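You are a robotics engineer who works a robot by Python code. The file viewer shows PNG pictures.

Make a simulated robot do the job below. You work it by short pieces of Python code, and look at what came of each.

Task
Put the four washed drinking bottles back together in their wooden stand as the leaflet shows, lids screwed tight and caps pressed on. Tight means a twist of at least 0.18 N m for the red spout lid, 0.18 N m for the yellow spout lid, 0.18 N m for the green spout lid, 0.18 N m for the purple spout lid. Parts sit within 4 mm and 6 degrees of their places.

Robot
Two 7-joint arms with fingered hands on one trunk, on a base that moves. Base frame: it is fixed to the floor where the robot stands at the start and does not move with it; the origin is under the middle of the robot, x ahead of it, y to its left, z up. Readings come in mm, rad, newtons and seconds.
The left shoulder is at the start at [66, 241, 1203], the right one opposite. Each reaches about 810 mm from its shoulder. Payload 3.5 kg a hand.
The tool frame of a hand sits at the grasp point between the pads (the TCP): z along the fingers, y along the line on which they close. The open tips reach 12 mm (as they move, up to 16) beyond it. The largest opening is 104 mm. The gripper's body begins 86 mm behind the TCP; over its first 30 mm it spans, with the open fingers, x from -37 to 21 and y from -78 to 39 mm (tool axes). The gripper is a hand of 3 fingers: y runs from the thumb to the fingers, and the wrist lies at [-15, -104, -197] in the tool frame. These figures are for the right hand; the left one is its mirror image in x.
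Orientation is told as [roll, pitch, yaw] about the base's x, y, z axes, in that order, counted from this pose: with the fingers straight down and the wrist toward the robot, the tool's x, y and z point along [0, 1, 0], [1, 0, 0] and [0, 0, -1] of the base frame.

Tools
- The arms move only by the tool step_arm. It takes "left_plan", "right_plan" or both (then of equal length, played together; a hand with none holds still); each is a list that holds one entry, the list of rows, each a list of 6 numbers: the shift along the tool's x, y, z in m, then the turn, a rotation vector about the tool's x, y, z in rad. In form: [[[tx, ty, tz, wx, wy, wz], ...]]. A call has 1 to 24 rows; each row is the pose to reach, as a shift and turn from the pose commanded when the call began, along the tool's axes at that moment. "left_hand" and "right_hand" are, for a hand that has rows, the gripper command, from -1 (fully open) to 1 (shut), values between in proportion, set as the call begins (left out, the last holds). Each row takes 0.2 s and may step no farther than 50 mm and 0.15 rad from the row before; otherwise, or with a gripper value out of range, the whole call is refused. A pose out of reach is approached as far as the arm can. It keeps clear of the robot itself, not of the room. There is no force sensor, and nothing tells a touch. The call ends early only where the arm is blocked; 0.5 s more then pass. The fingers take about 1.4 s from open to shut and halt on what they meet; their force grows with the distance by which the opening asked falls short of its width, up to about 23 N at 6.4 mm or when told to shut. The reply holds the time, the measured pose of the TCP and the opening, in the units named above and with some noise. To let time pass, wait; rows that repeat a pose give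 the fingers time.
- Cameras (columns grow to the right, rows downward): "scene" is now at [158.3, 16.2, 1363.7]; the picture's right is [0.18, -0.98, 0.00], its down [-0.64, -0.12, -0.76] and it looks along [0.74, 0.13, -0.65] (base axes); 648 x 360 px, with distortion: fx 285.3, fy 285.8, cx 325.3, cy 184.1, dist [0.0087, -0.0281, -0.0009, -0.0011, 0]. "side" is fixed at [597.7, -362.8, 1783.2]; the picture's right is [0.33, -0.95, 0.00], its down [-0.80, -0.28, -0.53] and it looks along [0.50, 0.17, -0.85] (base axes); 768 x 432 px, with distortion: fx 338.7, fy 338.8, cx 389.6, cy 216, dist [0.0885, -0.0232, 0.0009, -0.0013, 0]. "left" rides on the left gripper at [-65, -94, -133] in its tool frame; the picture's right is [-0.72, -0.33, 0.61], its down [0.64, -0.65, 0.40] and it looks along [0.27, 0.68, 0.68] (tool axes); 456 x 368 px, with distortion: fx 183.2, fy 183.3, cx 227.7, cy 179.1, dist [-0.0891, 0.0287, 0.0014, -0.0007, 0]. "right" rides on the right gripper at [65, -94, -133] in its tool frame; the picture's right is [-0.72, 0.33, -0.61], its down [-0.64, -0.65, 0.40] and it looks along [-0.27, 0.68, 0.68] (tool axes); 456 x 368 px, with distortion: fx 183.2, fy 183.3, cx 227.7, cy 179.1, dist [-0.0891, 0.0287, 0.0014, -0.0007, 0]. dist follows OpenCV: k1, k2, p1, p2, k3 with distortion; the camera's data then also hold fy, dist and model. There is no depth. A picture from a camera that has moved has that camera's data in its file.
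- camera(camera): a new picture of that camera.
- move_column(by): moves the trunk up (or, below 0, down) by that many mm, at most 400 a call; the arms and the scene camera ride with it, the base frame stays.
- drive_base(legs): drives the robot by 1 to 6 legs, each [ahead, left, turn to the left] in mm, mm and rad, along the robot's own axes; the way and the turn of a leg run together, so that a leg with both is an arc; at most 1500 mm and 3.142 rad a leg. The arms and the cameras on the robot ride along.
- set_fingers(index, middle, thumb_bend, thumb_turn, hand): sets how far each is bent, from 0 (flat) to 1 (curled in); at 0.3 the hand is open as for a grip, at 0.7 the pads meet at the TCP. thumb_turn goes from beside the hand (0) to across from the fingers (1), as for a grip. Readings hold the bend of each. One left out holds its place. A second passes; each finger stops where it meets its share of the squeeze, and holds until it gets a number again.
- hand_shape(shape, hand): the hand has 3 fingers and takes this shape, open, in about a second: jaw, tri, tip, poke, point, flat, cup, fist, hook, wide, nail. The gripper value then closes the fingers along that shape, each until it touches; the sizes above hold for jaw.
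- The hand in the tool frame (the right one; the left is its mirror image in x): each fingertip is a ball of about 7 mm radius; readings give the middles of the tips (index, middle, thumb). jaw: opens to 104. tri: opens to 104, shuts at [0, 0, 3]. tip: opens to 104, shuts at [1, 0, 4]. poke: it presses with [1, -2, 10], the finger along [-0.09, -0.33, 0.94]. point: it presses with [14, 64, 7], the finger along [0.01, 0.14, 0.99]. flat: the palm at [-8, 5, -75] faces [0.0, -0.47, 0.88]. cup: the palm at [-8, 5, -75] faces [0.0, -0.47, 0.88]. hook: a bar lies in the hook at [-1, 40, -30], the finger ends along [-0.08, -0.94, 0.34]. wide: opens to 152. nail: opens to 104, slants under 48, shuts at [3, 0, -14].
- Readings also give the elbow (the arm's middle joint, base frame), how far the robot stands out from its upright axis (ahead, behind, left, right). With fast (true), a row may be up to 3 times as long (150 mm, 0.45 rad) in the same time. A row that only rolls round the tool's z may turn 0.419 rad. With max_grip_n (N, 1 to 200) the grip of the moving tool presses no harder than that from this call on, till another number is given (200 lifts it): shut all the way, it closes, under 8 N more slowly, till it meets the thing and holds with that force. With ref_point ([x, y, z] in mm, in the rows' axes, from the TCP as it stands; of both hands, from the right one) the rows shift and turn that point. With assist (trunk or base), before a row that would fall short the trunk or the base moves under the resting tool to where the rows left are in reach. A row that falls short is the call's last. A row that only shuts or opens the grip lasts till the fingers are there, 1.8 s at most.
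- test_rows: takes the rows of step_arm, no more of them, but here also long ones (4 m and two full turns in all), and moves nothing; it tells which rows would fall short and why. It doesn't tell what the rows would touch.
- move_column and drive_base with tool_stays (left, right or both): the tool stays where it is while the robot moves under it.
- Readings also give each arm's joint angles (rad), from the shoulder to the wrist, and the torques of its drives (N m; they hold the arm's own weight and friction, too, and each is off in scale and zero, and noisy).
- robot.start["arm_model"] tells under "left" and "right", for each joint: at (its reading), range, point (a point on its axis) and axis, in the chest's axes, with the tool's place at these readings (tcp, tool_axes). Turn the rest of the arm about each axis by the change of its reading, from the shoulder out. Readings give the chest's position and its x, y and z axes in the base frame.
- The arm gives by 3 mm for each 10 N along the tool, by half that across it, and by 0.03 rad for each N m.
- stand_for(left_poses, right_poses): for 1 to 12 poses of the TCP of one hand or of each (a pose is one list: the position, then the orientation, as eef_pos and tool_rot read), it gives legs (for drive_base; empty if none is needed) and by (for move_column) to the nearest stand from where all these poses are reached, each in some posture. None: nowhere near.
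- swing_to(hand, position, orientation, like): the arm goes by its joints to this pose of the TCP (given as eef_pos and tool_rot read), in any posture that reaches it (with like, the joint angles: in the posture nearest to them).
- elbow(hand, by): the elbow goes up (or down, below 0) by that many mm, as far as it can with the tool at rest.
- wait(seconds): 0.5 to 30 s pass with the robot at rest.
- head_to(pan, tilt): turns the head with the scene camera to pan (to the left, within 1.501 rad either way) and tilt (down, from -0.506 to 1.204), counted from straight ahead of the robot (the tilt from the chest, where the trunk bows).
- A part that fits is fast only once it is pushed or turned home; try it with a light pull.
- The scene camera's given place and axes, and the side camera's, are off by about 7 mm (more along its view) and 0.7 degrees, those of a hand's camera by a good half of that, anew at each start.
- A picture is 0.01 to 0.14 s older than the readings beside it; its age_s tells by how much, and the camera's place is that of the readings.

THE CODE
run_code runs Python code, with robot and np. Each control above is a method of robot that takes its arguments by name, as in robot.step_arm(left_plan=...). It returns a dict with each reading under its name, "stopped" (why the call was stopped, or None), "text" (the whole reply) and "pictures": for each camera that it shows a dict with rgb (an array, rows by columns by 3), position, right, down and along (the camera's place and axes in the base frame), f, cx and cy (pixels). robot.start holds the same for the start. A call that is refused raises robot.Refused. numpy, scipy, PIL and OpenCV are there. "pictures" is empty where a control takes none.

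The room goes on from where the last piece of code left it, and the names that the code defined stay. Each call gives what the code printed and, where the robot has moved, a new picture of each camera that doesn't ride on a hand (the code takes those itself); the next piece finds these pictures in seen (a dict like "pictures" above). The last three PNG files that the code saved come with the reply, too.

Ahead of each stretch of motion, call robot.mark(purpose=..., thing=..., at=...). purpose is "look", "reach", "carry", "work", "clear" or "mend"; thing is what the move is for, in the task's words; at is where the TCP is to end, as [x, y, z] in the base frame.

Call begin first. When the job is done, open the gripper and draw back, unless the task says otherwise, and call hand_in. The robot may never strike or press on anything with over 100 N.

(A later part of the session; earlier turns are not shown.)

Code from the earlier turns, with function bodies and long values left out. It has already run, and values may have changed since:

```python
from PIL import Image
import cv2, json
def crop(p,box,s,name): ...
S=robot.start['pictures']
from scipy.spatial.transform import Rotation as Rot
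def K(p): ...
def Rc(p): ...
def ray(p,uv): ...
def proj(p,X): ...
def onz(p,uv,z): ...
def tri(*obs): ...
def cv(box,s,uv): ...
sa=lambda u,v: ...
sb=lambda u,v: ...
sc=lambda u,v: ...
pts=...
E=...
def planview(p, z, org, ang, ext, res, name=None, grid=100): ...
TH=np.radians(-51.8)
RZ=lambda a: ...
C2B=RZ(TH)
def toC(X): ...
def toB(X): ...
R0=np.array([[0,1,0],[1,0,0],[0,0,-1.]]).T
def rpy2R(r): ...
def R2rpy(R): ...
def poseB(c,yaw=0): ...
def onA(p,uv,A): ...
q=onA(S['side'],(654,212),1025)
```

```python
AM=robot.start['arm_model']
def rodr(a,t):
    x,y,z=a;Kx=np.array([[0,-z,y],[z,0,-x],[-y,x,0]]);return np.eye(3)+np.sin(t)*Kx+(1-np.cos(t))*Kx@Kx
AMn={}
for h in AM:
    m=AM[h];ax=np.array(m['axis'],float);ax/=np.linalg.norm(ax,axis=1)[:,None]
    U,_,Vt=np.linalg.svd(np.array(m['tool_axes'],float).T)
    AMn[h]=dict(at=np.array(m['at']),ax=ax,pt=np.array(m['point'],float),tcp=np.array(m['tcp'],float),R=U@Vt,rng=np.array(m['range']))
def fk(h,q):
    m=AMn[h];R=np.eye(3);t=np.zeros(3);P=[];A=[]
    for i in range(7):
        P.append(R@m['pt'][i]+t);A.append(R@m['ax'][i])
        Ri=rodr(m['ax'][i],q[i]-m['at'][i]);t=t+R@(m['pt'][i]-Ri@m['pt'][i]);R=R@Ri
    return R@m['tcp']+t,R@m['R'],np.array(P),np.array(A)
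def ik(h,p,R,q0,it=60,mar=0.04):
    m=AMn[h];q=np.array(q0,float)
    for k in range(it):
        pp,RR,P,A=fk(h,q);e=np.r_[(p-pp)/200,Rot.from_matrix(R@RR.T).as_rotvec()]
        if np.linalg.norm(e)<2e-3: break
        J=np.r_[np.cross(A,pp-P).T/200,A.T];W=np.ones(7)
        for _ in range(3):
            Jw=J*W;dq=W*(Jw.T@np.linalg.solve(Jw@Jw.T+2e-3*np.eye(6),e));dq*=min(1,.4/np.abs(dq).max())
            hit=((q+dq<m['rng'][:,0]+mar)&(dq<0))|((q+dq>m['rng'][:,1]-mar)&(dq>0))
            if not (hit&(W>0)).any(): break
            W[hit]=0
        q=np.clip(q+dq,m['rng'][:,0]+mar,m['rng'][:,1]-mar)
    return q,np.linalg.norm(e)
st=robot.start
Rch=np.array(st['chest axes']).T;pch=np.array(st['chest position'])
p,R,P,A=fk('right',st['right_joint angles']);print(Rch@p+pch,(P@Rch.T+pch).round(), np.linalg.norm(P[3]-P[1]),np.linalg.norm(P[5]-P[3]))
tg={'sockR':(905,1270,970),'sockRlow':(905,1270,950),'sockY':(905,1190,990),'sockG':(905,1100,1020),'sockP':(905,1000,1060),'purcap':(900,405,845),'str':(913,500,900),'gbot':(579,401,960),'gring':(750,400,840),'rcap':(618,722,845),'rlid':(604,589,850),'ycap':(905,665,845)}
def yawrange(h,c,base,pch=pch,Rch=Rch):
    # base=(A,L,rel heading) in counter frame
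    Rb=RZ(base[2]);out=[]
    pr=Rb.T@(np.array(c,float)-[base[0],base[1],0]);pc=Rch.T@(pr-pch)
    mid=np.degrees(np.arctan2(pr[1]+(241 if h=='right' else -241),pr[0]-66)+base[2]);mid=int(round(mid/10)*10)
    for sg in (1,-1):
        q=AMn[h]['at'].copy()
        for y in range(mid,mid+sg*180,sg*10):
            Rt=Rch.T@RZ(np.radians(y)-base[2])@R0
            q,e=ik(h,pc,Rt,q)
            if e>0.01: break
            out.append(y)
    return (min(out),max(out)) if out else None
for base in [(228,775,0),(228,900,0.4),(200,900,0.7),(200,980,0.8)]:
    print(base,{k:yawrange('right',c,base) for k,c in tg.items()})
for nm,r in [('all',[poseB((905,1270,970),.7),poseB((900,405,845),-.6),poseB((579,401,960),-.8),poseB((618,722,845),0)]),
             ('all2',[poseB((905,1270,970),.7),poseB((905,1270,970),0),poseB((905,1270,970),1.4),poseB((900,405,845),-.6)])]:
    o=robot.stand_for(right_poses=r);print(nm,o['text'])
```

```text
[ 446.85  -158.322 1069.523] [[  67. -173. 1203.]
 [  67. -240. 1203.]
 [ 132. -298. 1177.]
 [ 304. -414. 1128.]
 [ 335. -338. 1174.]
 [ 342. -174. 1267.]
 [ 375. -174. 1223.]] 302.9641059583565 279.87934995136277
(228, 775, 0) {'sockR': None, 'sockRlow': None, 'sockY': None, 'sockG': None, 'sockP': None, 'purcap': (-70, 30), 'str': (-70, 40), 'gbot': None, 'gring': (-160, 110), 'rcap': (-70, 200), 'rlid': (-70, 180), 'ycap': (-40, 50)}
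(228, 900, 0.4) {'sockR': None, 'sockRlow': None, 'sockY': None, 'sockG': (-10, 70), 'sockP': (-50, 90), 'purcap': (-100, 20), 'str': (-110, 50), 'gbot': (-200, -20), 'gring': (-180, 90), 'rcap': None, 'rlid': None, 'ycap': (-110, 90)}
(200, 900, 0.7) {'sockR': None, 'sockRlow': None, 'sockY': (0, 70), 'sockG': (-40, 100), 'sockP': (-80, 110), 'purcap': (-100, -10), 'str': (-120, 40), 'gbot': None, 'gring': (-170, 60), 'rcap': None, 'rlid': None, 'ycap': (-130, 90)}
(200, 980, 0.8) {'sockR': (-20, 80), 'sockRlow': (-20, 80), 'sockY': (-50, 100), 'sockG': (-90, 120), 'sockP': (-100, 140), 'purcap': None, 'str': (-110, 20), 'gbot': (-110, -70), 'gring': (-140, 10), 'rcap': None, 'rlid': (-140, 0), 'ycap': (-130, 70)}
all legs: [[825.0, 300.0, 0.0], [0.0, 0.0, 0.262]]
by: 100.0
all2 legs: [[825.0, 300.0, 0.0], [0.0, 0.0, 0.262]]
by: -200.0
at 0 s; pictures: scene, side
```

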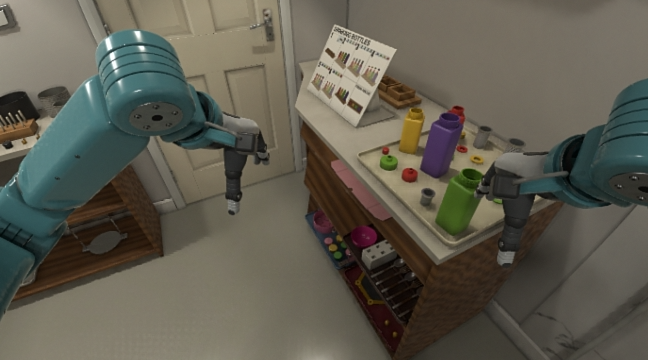

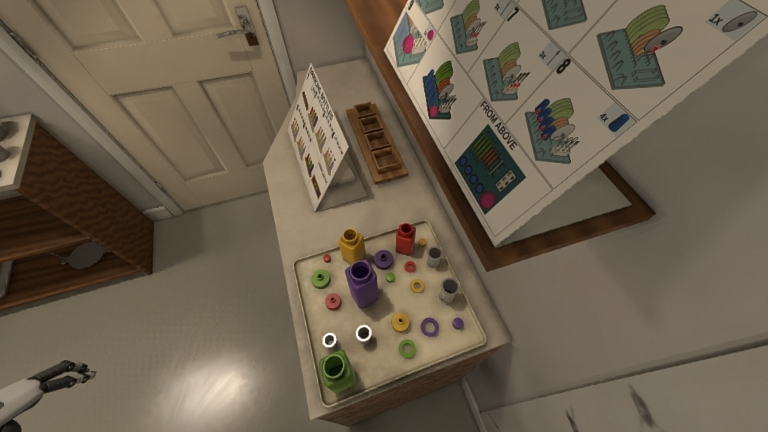

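```python
for cam,uvs in [('right',[(0,758),(50,775),(90,820),(101,870),(95,918)]),('left',[(1139,762),(1100,790),(1075,840),(1072,880),(1080,918)])]:
    for uv in uvs:
        print(cam,[onz(S[cam],(uv[0]/2.5,uv[1]/2.5),z).round() for z in (150,300,450)])
o=robot.test_rows(right_plan=[[[0.3,0.1,0,0,0,0.5],[0.5,0.4,0,0,0,0.5]]]);print(o['text']);print(o.keys())
o=robot.test_rows(right_plan=[[[-0.3,0.1,0,0,0,0.5]]]);print(o['text'])
```

```text
right [array([229.,  38., 150.]), array([246.,  20., 300.]), array([264.,   1., 450.])]
right [array([229., -23., 150.]), array([246., -33., 300.]), array([264., -43., 450.])]
right [array([ 204., -104.,  150.]), array([ 225., -103.,  300.]), array([ 246., -101.,  450.])]
right [array([ 168., -161.,  150.]), array([ 194., -151.,  300.]), array([ 221., -141.,  450.])]
right [array([ 133., -196.,  150.]), array([ 164., -181.,  300.]), array([ 195., -166.,  450.])]
left [array([243.,   8., 150.]), array([261.,  27., 300.]), array([279.,  45., 450.])]
left [array([231.,  69., 150.]), array([251.,  79., 300.]), array([271.,  89., 450.])]
left [array([199., 139., 150.]), array([224., 139., 300.]), array([248., 139., 450.])]
left [array([171., 177., 150.]), array([200., 172., 300.]), array([228., 166., 450.])]
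left [array([144., 202., 150.]), array([177., 193., 300.]), array([209., 183., 450.])]
right hand would fall short: row 1, 2 (row 1: joint 2 at its end (1 is at the shoulder); short by 15.0 mm and 0.017 rad; no clear posture reaches the last pose from here; it does with the base 318.0 mm ahead and 318.0 to the left; with assist the robot looks for a place from which the rows are in reach)
right fingertips at the last pose, as now bent (base frame): [[900.0, 319.0, 1067.0], [892.0, 303.0, 1066.0], [794.0, 370.0, 1068.0]]
dict_keys(['stopped', 'text', 'right hand would fall short', 'right fingertips at the last pose, as now bent (base frame)', 'pictures'])
every row is in reach
right fingertips at the last pose, as now bent (base frame): [[599.0, -481.0, 1067.0], [592.0, -497.0, 1066.0], [494.0, -430.0, 1068.0]]
at 0 s; pictures: scene, side
```

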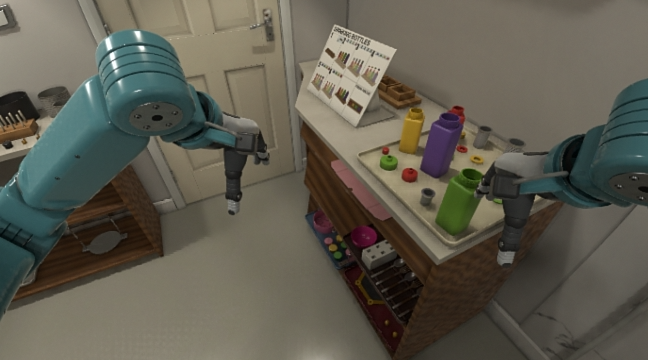

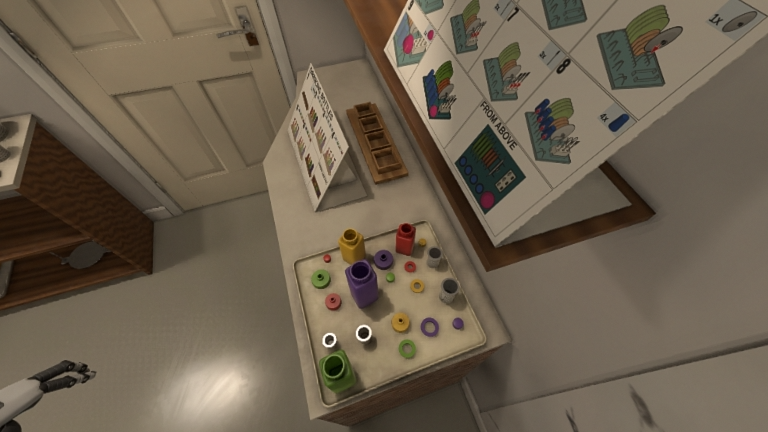

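```python
for h in ('right','left'):
    p,R,P,A=fk(h,np.zeros(7));print(h,p.round(1),'\n',R.round(3),'\n',P.round(1),'\n',A.round(3))
```

```text
right [ -15.4 -225.5 -800.5] 
 [[-0.     0.799 -0.602]
 [ 1.     0.    -0.   ]
 [-0.    -0.602 -0.799]] 
 [[  20.  -173.5    0. ]
 [  20.  -240.5    0. ]
 [  20.  -240.5  -90.6]
 [  48.7 -240.5 -301.6]
 [  19.9 -240.6 -390.7]
 [  19.9 -240.5 -580. ]
 [  20.  -240.6 -635. ]] 
 [[ 0. -1.  0.]
 [-1.  0. -0.]
 [-0.  0. -1.]
 [-0. -1.  0.]
 [-0. -0. -1.]
 [-0. -1.  0.]
 [ 0. -0. -1.]]
left [ -15.3  225.5 -800.2] 
 [[ 0.     0.799 -0.602]
 [ 1.    -0.     0.   ]
 [-0.    -0.602 -0.799]] 
 [[  20.   173.5    0. ]
 [  20.   240.5    0. ]
 [  20.   240.5  -90.5]
 [  48.8  240.5 -301.6]
 [  20.   240.5 -390.6]
 [  20.   240.5 -579.9]
 [  20.   240.5 -634.8]] 
 [[ 0. -1.  0.]
 [ 1.  0. -0.]
 [ 0. -0.  1.]
 [-0. -1.  0.]
 [ 0.  0.  1.]
 [-0. -1.  0.]
 [ 0.  0.  1.]]
at 0 s; pictures: none, as the robot has not moved
```

```python
pz,Rz0,Pz,Az=fk('right',np.zeros(7))
Sh=Pz[1];El=Pz[3];Wr=Pz[5];Wt=Rz0.T@(Wr-pz);print(Wt)
lu=np.linalg.norm(El-Sh);lf=np.linalg.norm(Wr-El);RNG=AMn['right']['rng']
q40=np.pi-np.arccos(np.dot(Sh-El,Wr-El)/lu/lf)
def aik(p,R,sw):
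    # right arm, chest axes; sw = swivel from straight down, outward positive. returns list of solutions
    W=p+R@Wt;d=W-Sh;D=np.linalg.norm(d);c=(lu*lu+lf*lf-D*D)/(2*lu*lf)
    if abs(c)>1: return []
    q4=np.pi-np.arccos(c)-q40*(-1 if False else 1)*1.0
    n=d/D;dn=np.array([0,0,-1.]);dn=dn-n*(dn@n);dn/=np.linalg.norm(dn);ou=np.cross(dn,n)
    a=(lu*lu-lf*lf+D*D)/(2*D);e=a*n+np.sqrt(lu*lu-a*a)*(np.cos(sw)*dn+np.sin(sw)*ou)
    best=None
    for q4 in (np.pi-np.arccos(c)-q40,np.pi-np.arccos(c)+q40):
        R4=rodr(Az[3],q4);d0=El-Sh+R4@(Wr-El)
        if abs(np.linalg.norm(d0)-D)<1: break
    def fr(a,b):
        a=a/np.linalg.norm(a);c=np.cross(a,b);c/=np.linalg.norm(c);return np.c_[a,c,np.cross(a,c)]
    R03=fr(d,e)@fr(d0,El-Sh).T
    y,x,z=Rot.from_matrix(R03).as_euler('YXZ');wr=lambda v:(v+np.pi)%(2*np.pi)-np.pi
    a5,a6,a7=Rot.from_matrix((R03@R4).T@R@Rz0.T).as_euler('ZYZ')
    out=[]
    for s in ((-y,-x,-z),(wr(-y+np.pi),wr(np.pi+x),wr(-z+np.pi))):
        for w in ((-a5,-a6,-a7),(wr(-a5+np.pi),a6,wr(-a7+np.pi))):
            q=np.r_[s,q4,w];out.append((q,min((q-RNG[:,0]).min(),(RNG[:,1]-q).min()),Sh+e))
    return out
import warnings;warnings.filterwarnings('ignore')
q=np.array(st['right_joint angles']);p,R,P,A=fk('right',q)
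for sw in (0.9,1.0,1.1): print(sw,[(a.round(2),round(b,2)) for a,b,c in aik(p,R,sw) if b>-.3])
def feas(c,yaw,base,sws=(0.7,1.0,1.3,1.57),dz=0):
    pr=RZ(base[2]).T@(np.array(c,float)-[base[0],base[1],dz]);pc=Rch.T@(pr-pch);Rt=Rch.T@RZ(yaw-base[2])@R0
    return max([b for sw in sws for a,b,_ in aik(pc,Rt,sw)[1:2]]+[-9])
def runs(ys):
    o=[]
    for y in ys:
        if o and y-o[-1][1]==10:o[-1][1]=y
        else:o.append([y,y])
    return o
tg.update({'rbot':(855,683,930),'ybot':(697,706,945),'pbot':(693,582,980),'glid':(587,665,850),'stra':(572,485,865),'pring':(815,420,840)})
for base in [(245,900,.785),(245,980,.785),(245,880,1.1),(245,940,1.1),(245,1100,.785)]:
    print(base);print({k:runs([y for y in range(-220,200,10) if feas(c,np.radians(y),base)>0.05]) for k,c in tg.items()})
```

```text
[ -15.086 -104.485 -197.31 ]
0.9 [(array([ 1.14,  0.54, -0.68,  2.3 ,  0.78, -2.11,  1.06]), np.float64(-0.11)), (array([ 1.14,  0.54, -0.68,  2.3 , -2.37,  2.11, -2.09]), np.float64(-0.11))]
1.0 [(array([ 1.21,  0.61, -0.76,  2.3 ,  0.85, -2.05,  1.13]), np.float64(-0.04)), (array([ 1.21,  0.61, -0.76,  2.3 , -2.29,  2.05, -2.01]), np.float64(-0.04))]
1.1 [(array([ 1.29,  0.67, -0.86,  2.3 ,  0.91, -1.97,  1.2 ]), np.float64(0.03)), (array([ 1.29,  0.67, -0.86,  2.3 , -2.23,  1.97, -1.95]), np.float64(0.03))]
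(245, 900, 0.785)
{'sockR': [[10, 50], [70, 70]], 'sockRlow': [[10, 50], [70, 70]], 'sockY': [[-30, 60], [80, 100]], 'sockG': [[-40, 60], [80, 120]], 'sockP': [[-220, -210], [-30, 50], [80, 150]], 'purcap': [[-120, 20]], 'str': [[-140, -10], [10, 60]], 'gbot': [[-100, -40], [-20, 60]], 'gring': [[-200, -30], [-10, 70], [160, 190]], 'rcap': [[-220, -120], [60, 190]], 'rlid': [[-220, -200], [10, 160]], 'ycap': [[-220, -220], [-180, 140], [180, 190]], 'rbot': [[-220, -190], [-90, -80], [-60, 20], [40, 170]], 'ybot': [[-220, -190], [50, 170]], 'pbot': [[20, 100]], 'glid': [[-220, -180], [40, 180]], 'stra': [[-70, 120]], 'pring': [[-170, 60], [190, 190]]}
(245, 980, 0.785)
{'sockR': [[-30, 100]], 'sockRlow': [[-30, 100]], 'sockY': [[-60, 60], [80, 120]], 'sockG': [[-220, -210], [-40, 150]], 'sockP': [[-220, -210], [-40, 50], [70, 150]], 'purcap': [[-90, -40], [-20, -10]], 'str': [[-130, -20], [0, 30]], 'gbot': [[-110, -50], [-30, 40]], 'gring': [[-160, -40], [-20, 20]], 'rcap': [[-220, -190], [20, 170]], 'rlid': [[-220, -220], [-110, -100], [-50, 140]], 'ycap': [[-160, 0], [20, 100]], 'rbot': [[-220, -210], [-80, 0], [20, 150]], 'ybot': [[-210, -210], [20, 120], [150, 150]], 'pbot': [[-70, -20], [10, 90]], 'glid': [[-220, -210], [10, 150]], 'stra': [[-130, -120], [-90, 100]], 'pring': [[-140, 20]]}
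(245, 880, 1.1)
{'sockR': [[-30, 60], [80, 110]], 'sockRlow': [[-30, 60], [80, 100]], 'sockY': [[-70, -70], [-50, 60], [80, 130]], 'sockG': [[-220, -200], [-30, 60], [80, 160]], 'sockP': [[-220, -200], [-30, -30], [-10, 50], [80, 160]], 'purcap': [[-120, 10]], 'str': [[-150, -20], [0, 50]], 'gbot': [[-110, -60], [-30, 40]], 'gring': [[-180, 40], [180, 190]], 'rcap': [[-220, -170], [60, 190]], 'rlid': [[-220, -220], [40, 140]], 'ycap': [[-220, 190]], 'rbot': [[-220, -220], [-70, -70], [-50, 10], [30, 140]], 'ybot': [[40, 120]], 'pbot': [[-20, -20], [10, 90]], 'glid': [[-220, -200], [70, 160]], 'stra': [[-130, -100], [0, 100]], 'pring': [[-160, 40]]}
(245, 940, 1.1)
{'sockR': [[-60, 60], [80, 120]], 'sockRlow': [[-60, 60], [80, 120]], 'sockY': [[-220, -210], [-40, 60], [80, 150]], 'sockG': [[-220, -190], [-30, 60], [80, 170]], 'sockP': [[-220, -200], [-20, 50], [70, 160]], 'purcap': [[-90, -20]], 'str': [[-130, -30], [-10, 30]], 'gbot': [[-120, -60], [-40, 30]], 'gring': [[-150, 10]], 'rcap': [[-220, -200], [60, 160]], 'rlid': [[-120, -100], [10, 120]], 'ycap': [[-170, 100], [190, 190]], 'rbot': [[-60, 0], [20, 110]], 'ybot': [[10, 110]], 'pbot': [[-70, -20], [0, 80]], 'glid': [[-220, -220], [50, 140]], 'stra': [[-140, -100], [-80, -80], [-40, 70]], 'pring': [[-140, -40], [-20, 10]]}
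(245, 1100, 0.785)
{'sockR': [[-50, 130]], 'sockRlow': [[-60, 130]], 'sockY': [[-220, -200], [-40, 50], [70, 160]], 'sockG': [[-220, -200], [-40, 50], [70, 160]], 'sockP': [[-220, -210], [-50, -50], [-30, 30], [60, 150]], 'purcap': [], 'str': [[-80, -40], [-20, -20]], 'gbot': [[-150, -60], [-40, -20]], 'gring': [[-100, -60], [-40, -40]], 'rcap': [[-220, -220], [-100, -100], [-50, 140]], 'rlid': [[-140, 110]], 'ycap': [[-130, 50]], 'rbot': [[-110, -10], [10, 90]], 'ybot': [[-70, -20], [0, 90]], 'pbot': [[-90, -30], [-10, 50]], 'glid': [[-120, -90], [-70, 120]], 'stra': [[-200, 30], [160, 190]], 'pring': [[-80, -60]]}
at 0 s; pictures: none, as the robot has not moved
```

```python
def feas(c,yaw,base,sws=(0.7,1.0,1.3,1.57),dz=0):
    pr=RZ(base[2]).T@(np.array(c,float)-[base[0],base[1],dz]);pc=Rch.T@(pr-pch);Rt=Rch.T@RZ(yaw-base[2])@R0
    return max([b for sw in sws for a,b,_ in aik(pc,Rt,sw)[0:1]]+[-9])
for base in [(245,980,.785),(245,920,1.0),(245,1100,.785),(245,1000,0.4),(245,1150,0.4)]:
    print(base);print({k:runs([y for y in range(-220,200,10) if feas(c,np.radians(y),base)>0.05]) for k,c in tg.items()})
```

```text
(245, 980, 0.785)
{'sockR': [[-30, 100]], 'sockRlow': [[-30, 100]], 'sockY': [[-60, 120]], 'sockG': [[-220, -210], [-40, 150]], 'sockP': [[-220, -210], [-40, 150]], 'purcap': [[-90, -10]], 'str': [[-130, 30]], 'gbot': [[-110, 40]], 'gring': [[-160, 20]], 'rcap': [[-220, -190], [20, 170]], 'rlid': [[-220, -220], [-110, 140]], 'ycap': [[-160, 100]], 'rbot': [[-220, -210], [-80, 150]], 'ybot': [[-210, -210], [20, 120], [150, 150]], 'pbot': [[-70, 90]], 'glid': [[-220, -210], [10, 150]], 'stra': [[-130, 100]], 'pring': [[-140, 20]]}
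(245, 920, 1.0)
{'sockR': [[-30, 110]], 'sockRlow': [[-30, 110]], 'sockY': [[-50, 130]], 'sockG': [[-220, -200], [-30, 160]], 'sockP': [[-220, -200], [-30, 160]], 'purcap': [[-110, 0]], 'str': [[-140, 40]], 'gbot': [[-110, 30]], 'gring': [[-170, 30], [190, 190]], 'rcap': [[-220, -180], [50, 180]], 'rlid': [[-110, -100], [20, 130]], 'ycap': [[-150, 130]], 'rbot': [[-220, -220], [-70, 140]], 'ybot': [[30, 120]], 'pbot': [[-30, 90]], 'glid': [[-220, -210], [60, 150]], 'stra': [[-130, -80], [-20, 70]], 'pring': [[-150, 30]]}
(245, 1100, 0.785)
{'sockR': [[-50, 130]], 'sockRlow': [[-60, 130]], 'sockY': [[-220, -200], [-40, 160]], 'sockG': [[-220, -200], [-40, 160]], 'sockP': [[-220, -210], [-50, -50], [-30, 150]], 'purcap': [], 'str': [[-80, -20]], 'gbot': [[-160, -20]], 'gring': [[-100, -40]], 'rcap': [[-220, -220], [-100, 140]], 'rlid': [[-140, 110]], 'ycap': [[-130, 50]], 'rbot': [[-110, 90]], 'ybot': [[-70, 90]], 'pbot': [[-90, 50]], 'glid': [[-120, 120]], 'stra': [[-200, 30], [160, 190]], 'pring': [[-80, -50]]}
(245, 1000, 0.4)
{'sockR': [[30, 30]], 'sockRlow': [], 'sockY': [[-20, 80]], 'sockG': [[-50, 100]], 'sockP': [[-50, 110]], 'purcap': [[-80, -10]], 'str': [[-110, 30]], 'gbot': [[-100, 70]], 'gring': [[-150, 40]], 'rcap': [[-220, -130], [30, 190]], 'rlid': [[-220, -160], [-120, -70], [-40, 190]], 'ycap': [[-120, 80]], 'rbot': [[-220, -220], [-100, 140]], 'ybot': [[-220, -170], [20, 190]], 'pbot': [[-70, 120]], 'glid': [[-220, -130], [10, 190]], 'stra': [[-110, 120]], 'pring': [[-120, 20]]}
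(245, 1150, 0.4)
{'sockR': [[-50, 100]], 'sockRlow': [[-50, 100]], 'sockY': [[-80, 110]], 'sockG': [[-50, 120]], 'sockP': [[-60, 120]], 'purcap': [], 'str': [], 'gbot': [[-160, 0]], 'gring': [[-80, -50]], 'rcap': [[-220, -170], [-120, 190]], 'rlid': [[-220, -220], [-170, 140], [190, 190]], 'ycap': [[-110, 30]], 'rbot': [[-150, 70]], 'ybot': [[-210, -210], [-80, 120], [150, 150]], 'pbot': [[-100, 90]], 'glid': [[-220, -190], [-140, -140], [-110, 170]], 'stra': [[-190, 40], [170, 190]], 'pring': []}
at 0 s; pictures: none, as the robot has not moved
```

```python
import pickle,time
from scipy.spatial.transform import Slerp
LOG=[]
last=robot.start
def keep(tag,cam,o):
    p=dict(o['pictures'][cam]);p['cam']=cam;p['tag']=tag
    p['rd']={k:v for k,v in o.items() if k not in('pictures','arm_model')}
    LOG.append(p);return p
for c in ('scene','side','right','left'): keep('start',c,robot.start)
def tcp(o=None,h='right'):
    o=o or last
    return toC(o[h+'_eef_pos']),C2B.T@rpy2R(o[h+'_tool_rot'])
def yawof(R): return np.degrees(np.arctan2(R[1,1],R[0,1]))
def RY(y): return RZ(np.radians(y))@R0
def show(o=None):
    o=o or last;p,R=tcp(o);b=o['robot x, y, heading']
    print('t',o['t'],'stop',o['stopped'],'tcp',p.round(1),'yaw %.1f'%yawof(R),'z-axis',R[:,2].round(3),'w',o['right_grip_width'],'elbow',toC(o['right_elbow']).round(),'base',toC([b[0],b[1],0])[:2].round(1),round(np.degrees(b[2]-TH),2),'chest z',o['chest position'][2])
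    print('   q',np.array(o['right_joint angles']),'tau',np.array(o['right_joint torques']))
def mkpath(p0,R0_,wps,v=40,w=0.13,rnd=40,vend=None):
    # wps: list of (pos,R); returns smooth list of poses
    Ps=np.array([p0]+[np.array(a,float) for a,b in wps]);Rs=[R0_]+[b if np.ndim(b) else RY(b) for a,b in wps]
    seg=[max(np.linalg.norm(Ps[i+1]-Ps[i])/v,Rot.from_matrix(Rs[i].T@Rs[i+1]).magnitude()/w,1e-3) for i in range(len(wps))]
    s=np.r_[0,np.cumsum(seg)];T=s[-1];sl=Slerp(s,Rot.from_matrix(np.array(Rs)))
    ramp=min(1.5,T);n=max(1,int(np.ceil(T+ramp)));tt=np.linspace(0,1,400)*(T+ramp)
    vv=np.minimum(1,np.minimum(tt,T+ramp-tt)/ramp);ss=np.cumsum(vv);ss*=T/ss[-1]
    sk=np.interp(np.arange(1,n+1)/n*(T+ramp),tt,ss);sk[-1]=T;out=[]
    for a in sk:
        r=min(rnd/v,a,T-a);u=np.clip(a+np.linspace(-r,r,9),0,T)
        out.append((np.array([np.interp(u,s,Ps[:,i]).mean() for i in range(3)]),sl(u).mean().as_matrix()))
    return out
def torows(p0,R,path): return [[*(R.T@(p-p0)/1000),*Rot.from_matrix(R.T@Rr).as_rotvec()] for p,Rr in path]
CMD=None
def go(wps,grip=None,v=40,w=0.13,rnd=40,frm=None,test=False,quiet=False,**kw):
    global last,CMD
    p0,R=frm or CMD or tcp()
    path=mkpath(p0,R,wps,v,w,rnd)
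    if test:
        idx=np.unique(np.linspace(0,len(path)-1,min(24,len(path))).round().astype(int))
        print(len(path),'rows:',robot.test_rows(right_plan=[torows(p0,R,[path[i] for i in idx])])['text'].split('\n')[0]);return path
    nch=int(np.ceil(len(path)/24))
    for ch in np.array_split(np.arange(len(path)),nch):
        a=dict(right_plan=[torows(p0,R,[path[i] for i in ch])],**kw)
        if grip is not None:a['right_hand']=grip
        last=robot.step_arm(**a);p0,R=path[ch[-1]];CMD=(p0,R)
        if last['stopped']: print('STOPPED',last['stopped']);CMD=None;break
    if not quiet: show()
    return last
def mark(purpose,thing,c): robot.mark(purpose=purpose,thing=thing,at=[float(x) for x in toB(c).round()])
def snap(cam,tag):
    global last
    o=robot.camera(camera=cam)
    if 'right_eef_pos' in o:last=o
    return keep(tag,cam,o)
def baseC(o=None):
    b=(o or last)['robot x, y, heading'];return np.r_[toC([b[0],b[1],0])[:2],b[2]-TH]
def leg(A,L,hd):
    b=baseC();d=np.array([A-b[0],L-b[1]]);t=np.radians(hd)-b[2]
    c=RZ(b[2]+t/2)[:2,:2].T@d*(1/np.sinc(t/2/np.pi));return [float(c[0]),float(c[1]),float(t)]
# hover pose, as it will be at the working stand, expressed for the present stand
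BF=(245,1005,np.radians(45));b=baseC()
def fromfinal(c,y):
    pr=RZ(BF[2]).T@(np.array(c,float)-[BF[0],BF[1],0]);return RZ(b[2])@pr+[b[0],b[1],0],y+np.degrees(b[2]-BF[2])
hp,hy=fromfinal((790,640,1090),10);print(hp,hy,tcp()[0])
go([((tcp()[0]+hp)/2+[60,30,10],(yawof(tcp()[1])+hy)/2),(hp,hy)],test=True,rnd=150);
```

```text
[ 584.378 -295.879 1090.   ] 16.914591559026164 [ 399.986  251.503 1069.5  ]
17 rows: every row is in reach
at 0 s; pictures: scene, side
```

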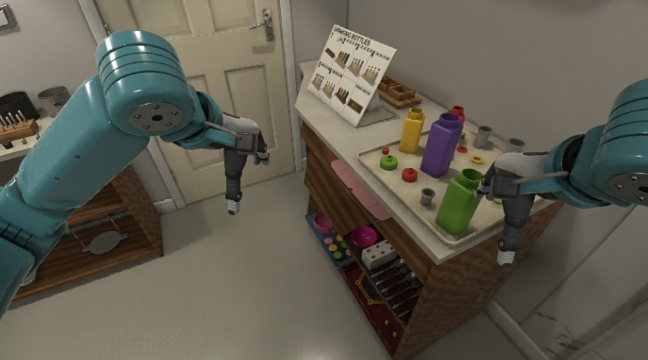

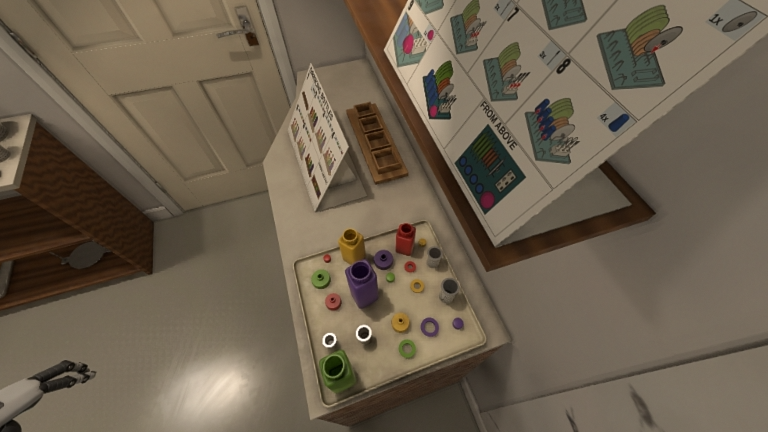

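```python
mark('reach','red bottle',(790,640,1090))
go([((tcp()[0]+hp)/2+[60,30,10],(yawof(tcp()[1])+hy)/2),(hp,hy)],rnd=150)
last=robot.head_to(pan=-1.05,tilt=0.75)
l=leg(150,600,48);print(l)
last=robot.drive_base(legs=[l]);CMD=None;show()
o=robot.camera(camera='right');print(o['text'])
ps=snap('scene','mid');pr_=snap('right','mid');pd=snap('side','mid')
crop(ps,(0,0,648,360),2.2,'a.png');crop(pr_,(0,0,456,368),2.5,'b.png')
```

```text
t 4.0 stop None tcp [ 584.  -293.5 1088.6] yaw 16.9 z-axis [ 0.     0.006 -1.   ] w 103.5 elbow [ 242. -397. 1164.] base [-0.6  0.9] 51.91 chest z 1204.9
   q [ 1.895  2.531 -1.267  1.99   1.566 -1.368  0.045] tau [-3.41 -2.62  4.93 -0.41  0.19  0.39  0.17]
[555.6832272871003, 270.2236860265746, -0.0683225115757844]
t 9.6 stop None tcp [ 708.3  269.5 1089.1] yaw 13.4 z-axis [-0.001  0.004 -1.   ] w 103.5 elbow [ 361.  189. 1167.] base [144.3 599.7] 48.36 chest z 1205.2
   q [ 1.894  2.531 -1.267  1.99   1.564 -1.368  0.045] tau [-3.11 -1.72  4.77 -0.52  0.21  0.35  0.17]
taken
at 10 s; pictures: scene, side, a.png, b.png
```

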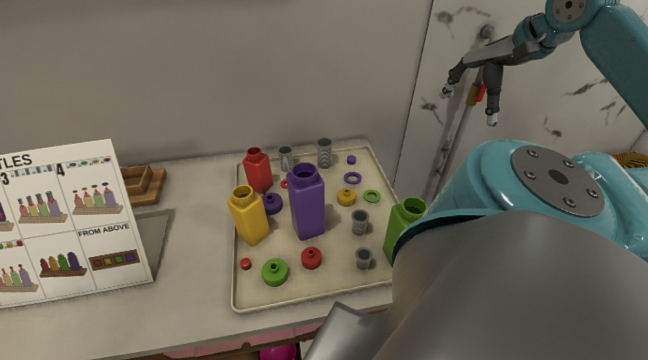

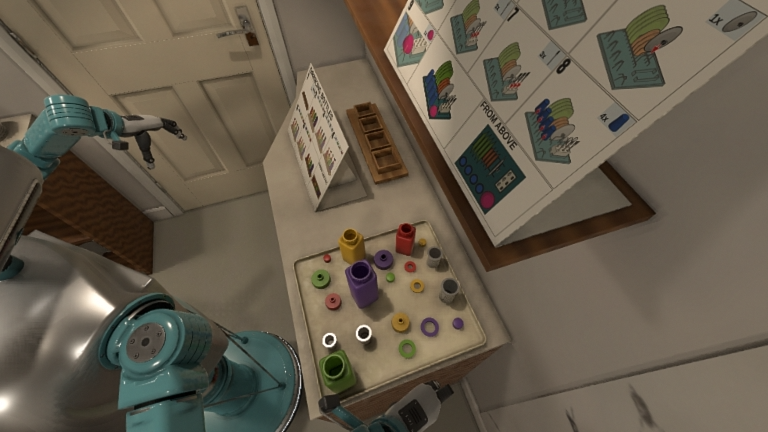

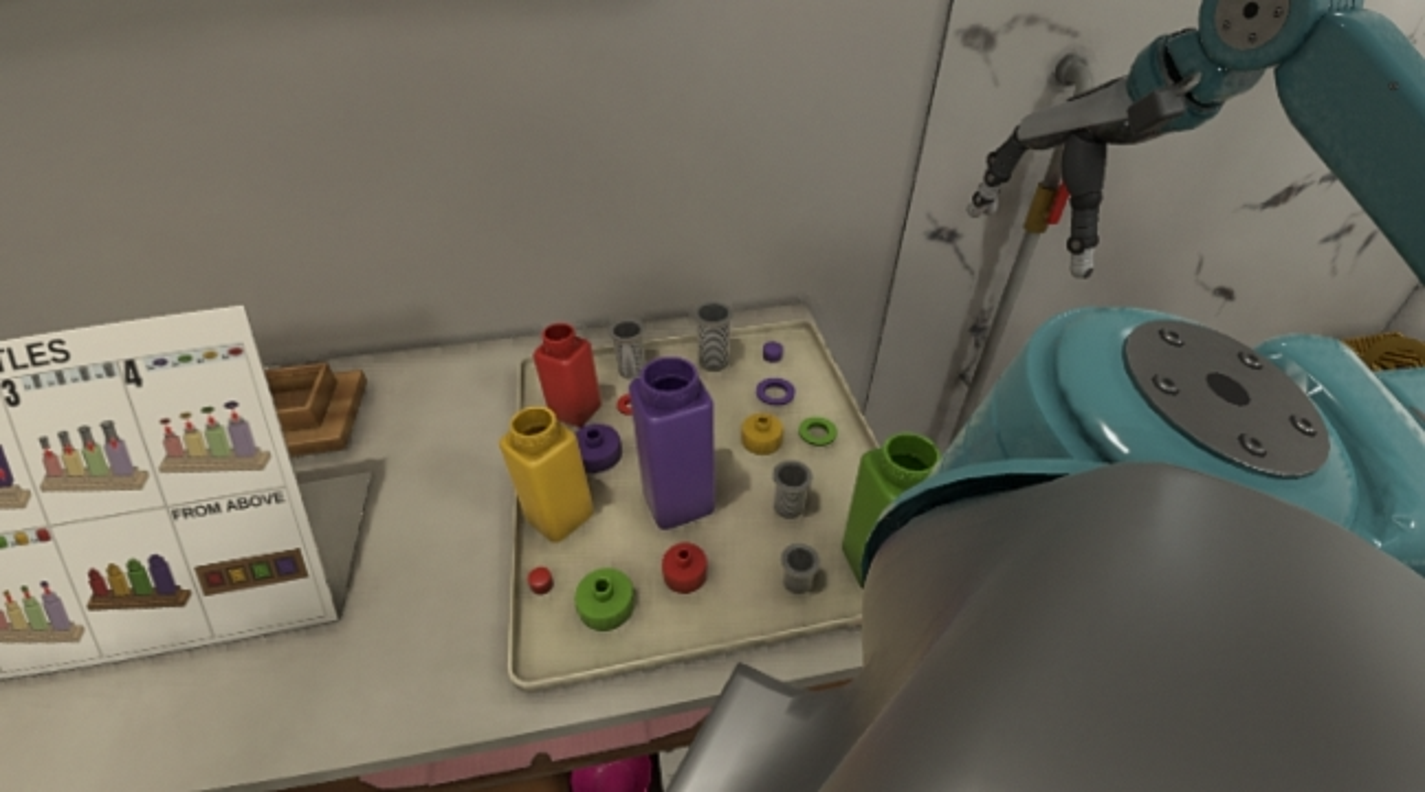

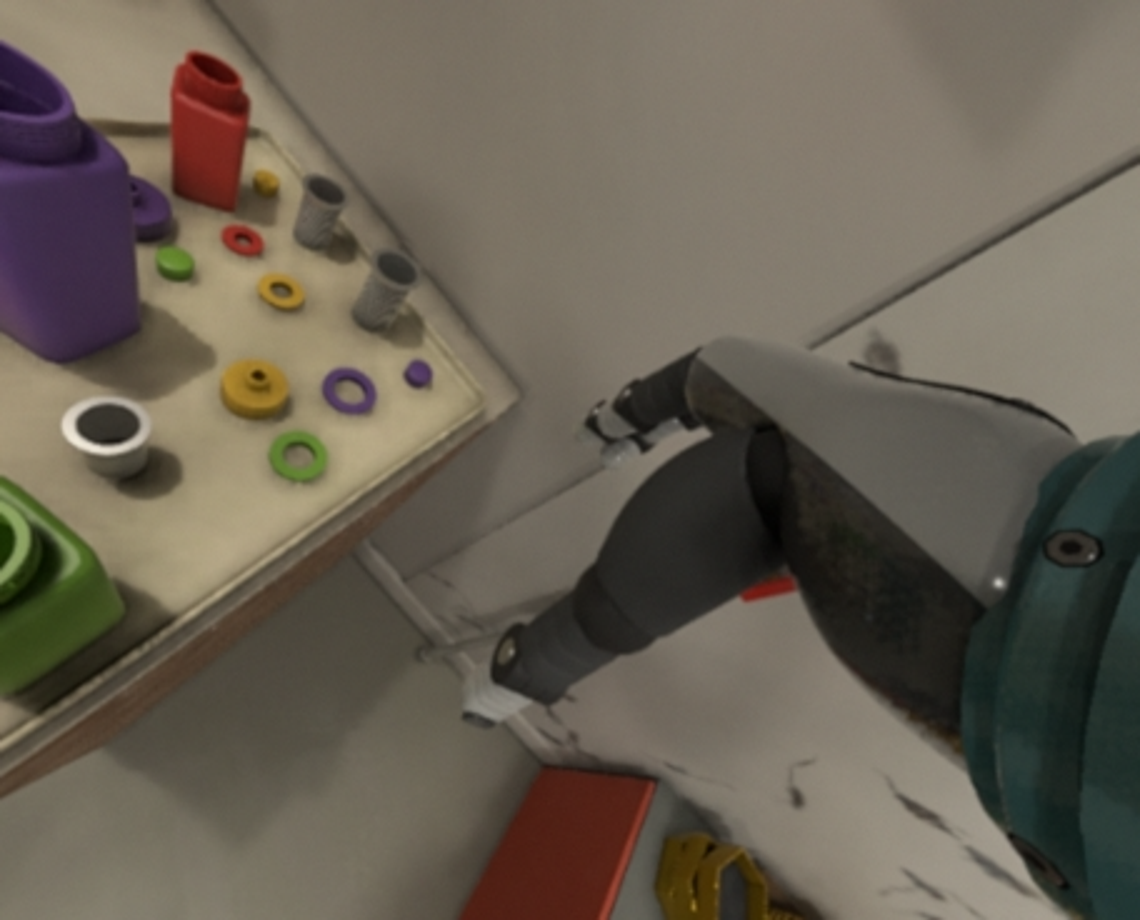

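```python
print(o.keys())
def keep(tag,cam,o):
    p=dict(o['pictures'][cam]);p['cam']=cam;p['tag']=tag
    p['rd']={k:v for k,v in last.items() if k not in('pictures','arm_model')}
    LOG.append(p);return p
for p in LOG[-3:]: p['rd']={k:v for k,v in last.items() if k not in('pictures','arm_model')}
def snap(cam,tag,n=6):
    ps=[robot.camera(camera=cam)['pictures'][cam] for i in range(n)]
    p=dict(ps[0]);p['rgb']=np.mean([a['rgb'] for a in ps],0).round().astype('u1')
    for k in('position','right','down','along'):p[k]=np.mean([a[k] for a in ps],0)
    p['sd']=np.std([a['position'] for a in ps],0),np.std([a['along'] for a in ps],0)
    return keep(tag,cam,{'pictures':{cam:p}})
for c in('scene','right','side'): print(c,snap(c,'mid2')['sd'])
l=leg(245,1000,45);print(l)
last=robot.drive_base(legs=[l]);CMD=None;show()
ps=snap('scene','w0');pr_=snap('right','w0');pd=snap('side','w0')
crop(ps,(0,0,648,360),2.2,'a.png');crop(pr_,(0,0,456,368),2.5,'b.png')
```

```text
dict_keys(['stopped', 'text', 'taken', 'pictures'])
scene (array([0., 0., 0.]), array([0., 0., 0.]))
right (array([0., 0., 0.]), array([0., 0., 0.]))
side (array([0., 0., 0.]), array([0., 0., 0.]))
[360.3840053011116, 201.45541347588843, -0.0586823891356143]
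t 12.7 stop None tcp [ 789.   643.  1090.3] yaw 10.3 z-axis [ 0.002  0.005 -1.   ] w 103.5 elbow [ 439.  580. 1167.] base [ 246.2 1003.8] 45.1 chest z 1206.5
   q [ 1.895  2.531 -1.267  1.99   1.564 -1.368  0.045] tau [-3.01 -2.11  4.81 -0.43  0.19  0.35  0.12]
at 13 s; pictures: scene, side, a.png, b.png
```

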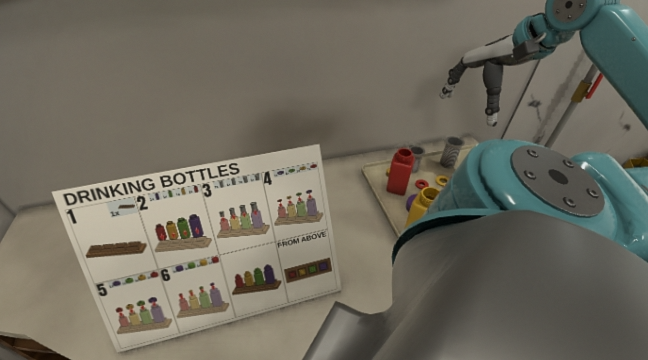

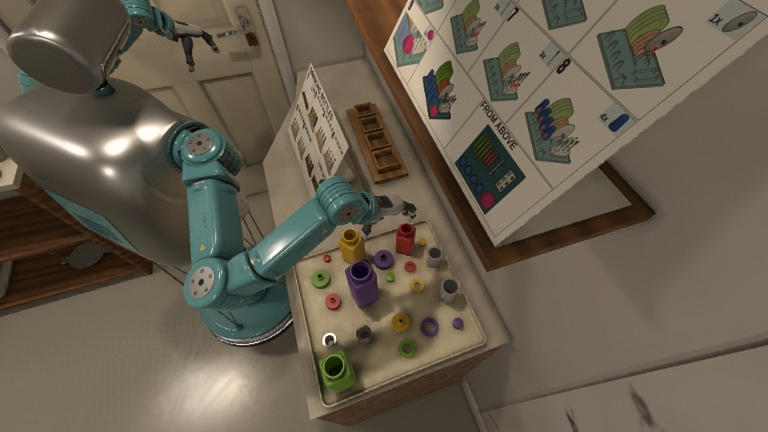

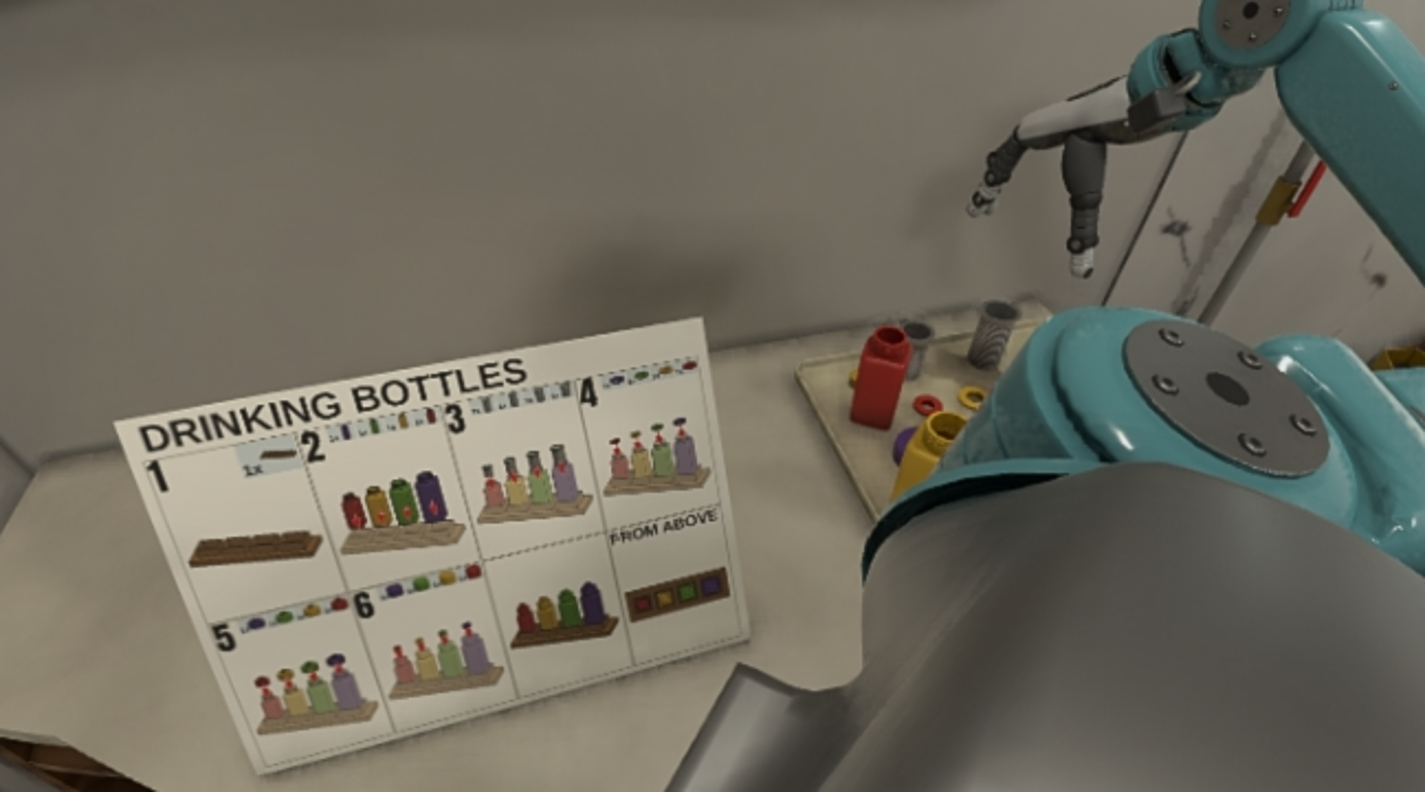

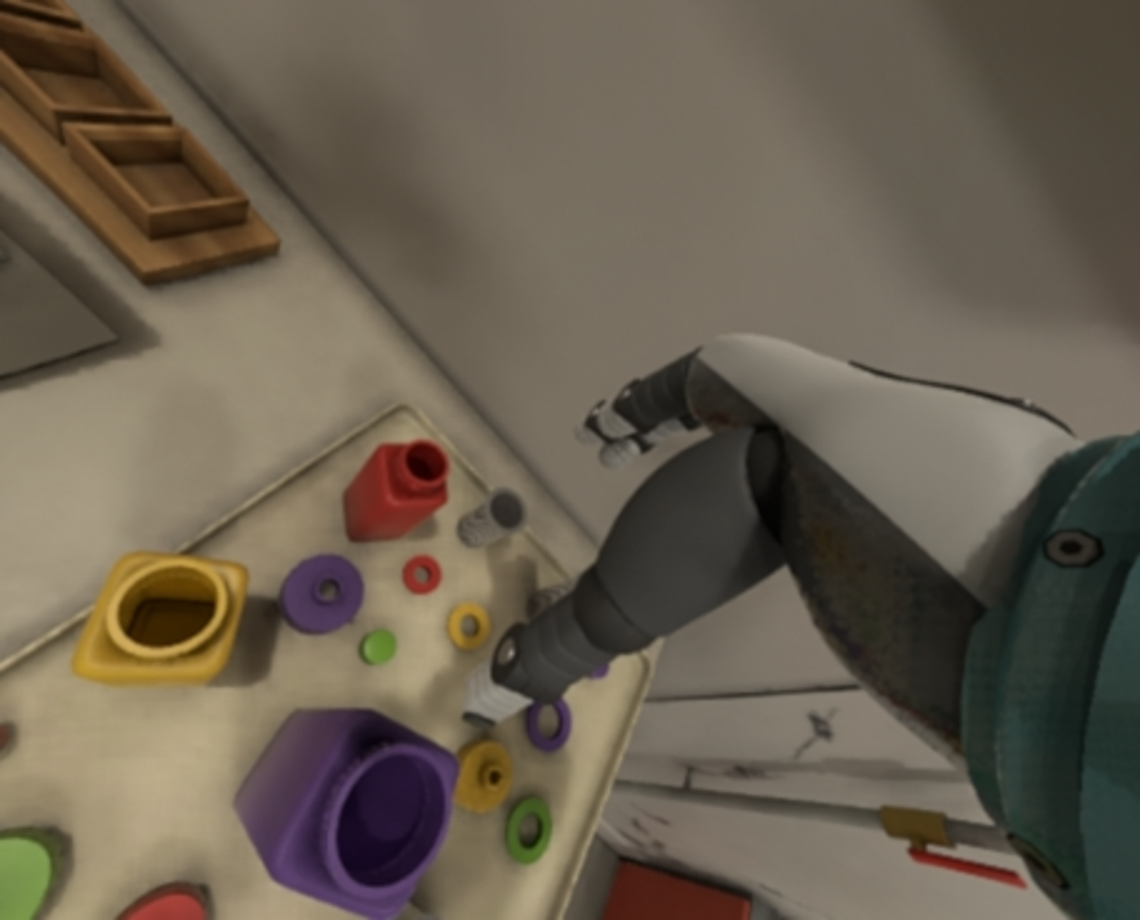

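```python
p=snap('scene','w0b',16);LOG.pop()
src=np.float32([[115,421],[702,318],[750,640],[257,775]])/2.2
H=cv2.getPerspectiveTransform(src,np.float32([[0,0],[1500,0],[1500,1100],[0,1100]]))
im=cv2.warpPerspective(p['rgb'],H,(1500,1100),flags=cv2.INTER_LANCZOS4)
im=cv2.addWeighted(im,1.8,cv2.GaussianBlur(im,(0,0),6),-0.6,0);Image.fromarray(im).save('a.png')
print(np.abs(robot.camera(camera='right')['pictures']['right']['rgb'].astype(float)-pr_['rgb']).mean())
```

```text
3.5714427599796594
at 13 s; pictures: a.png
```

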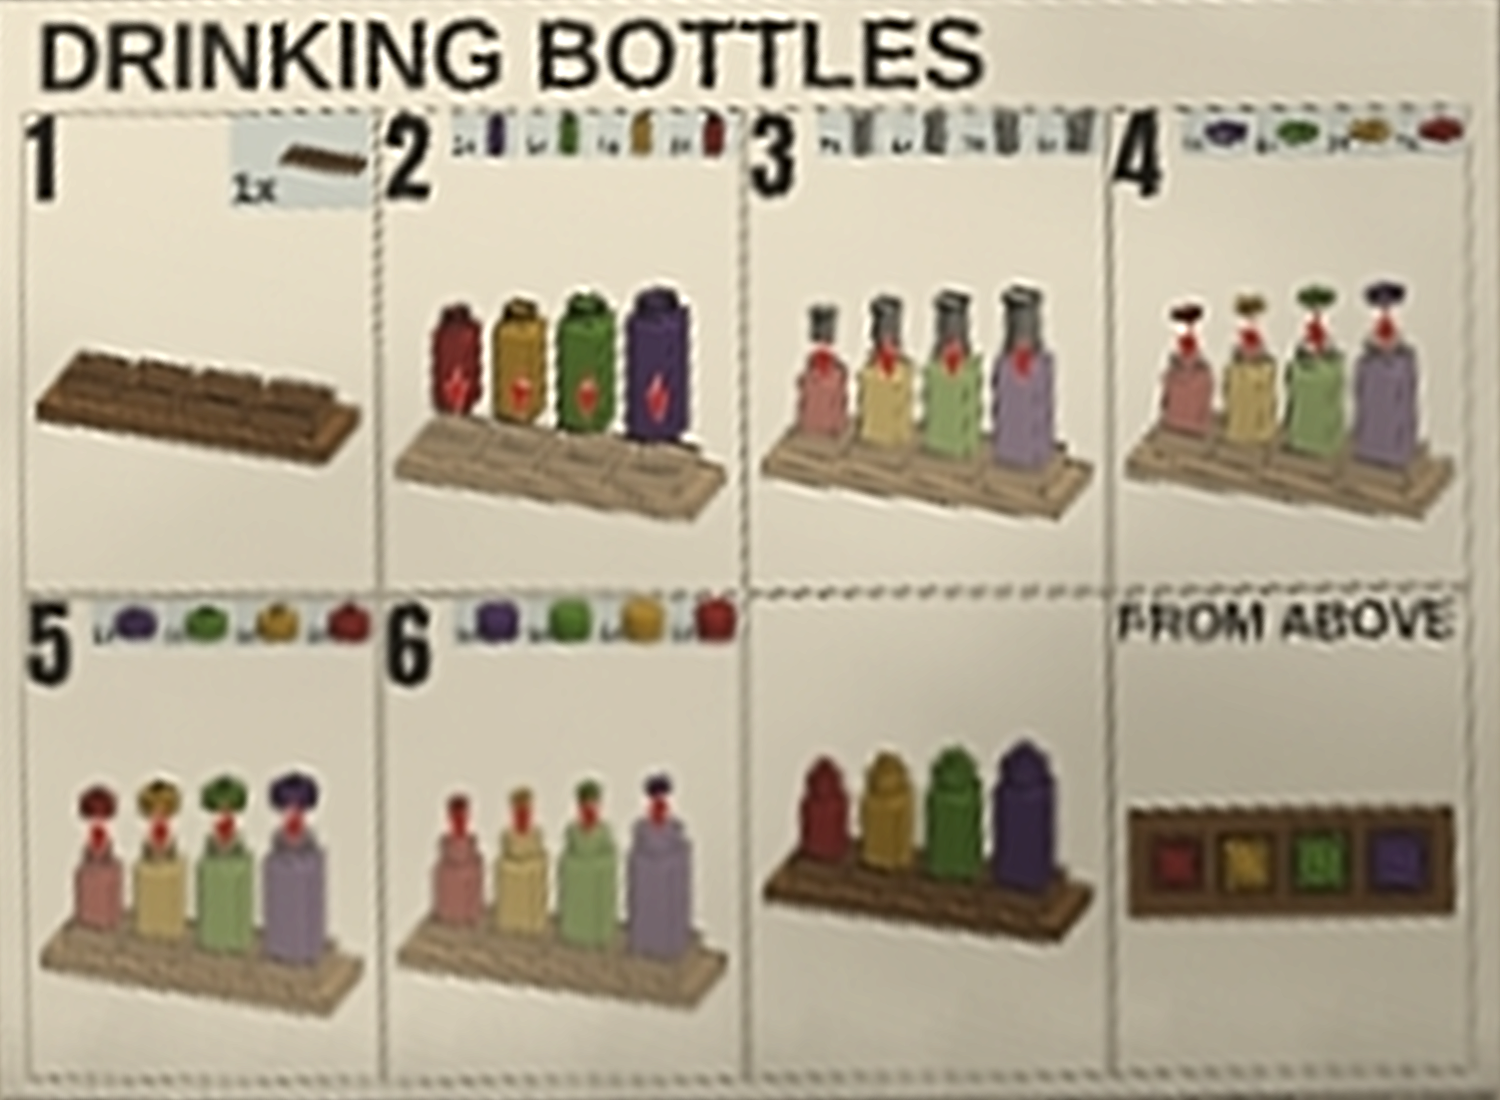

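```python
LOG[:]=[p for p in LOG if p['tag']!='mid']
def L_(tag,cam): return [p for p in LOG if p['tag']==tag and p['cam']==cam][-1]
def bright(p,g=0.7): return (255*(p['rgb']/255.)**g).astype('u1')
crop(bright(L_('w0','right')),(0,150,280,368),5,'a.png')
crop(bright(L_('mid2','right')),(0,10,220,230),5.5,'b.png')
crop(bright(L_('mid2','scene')),(215,125,435,320),6,'c.png')
```

```text
at 13 s; pictures: a.png, b.png, c.png
```

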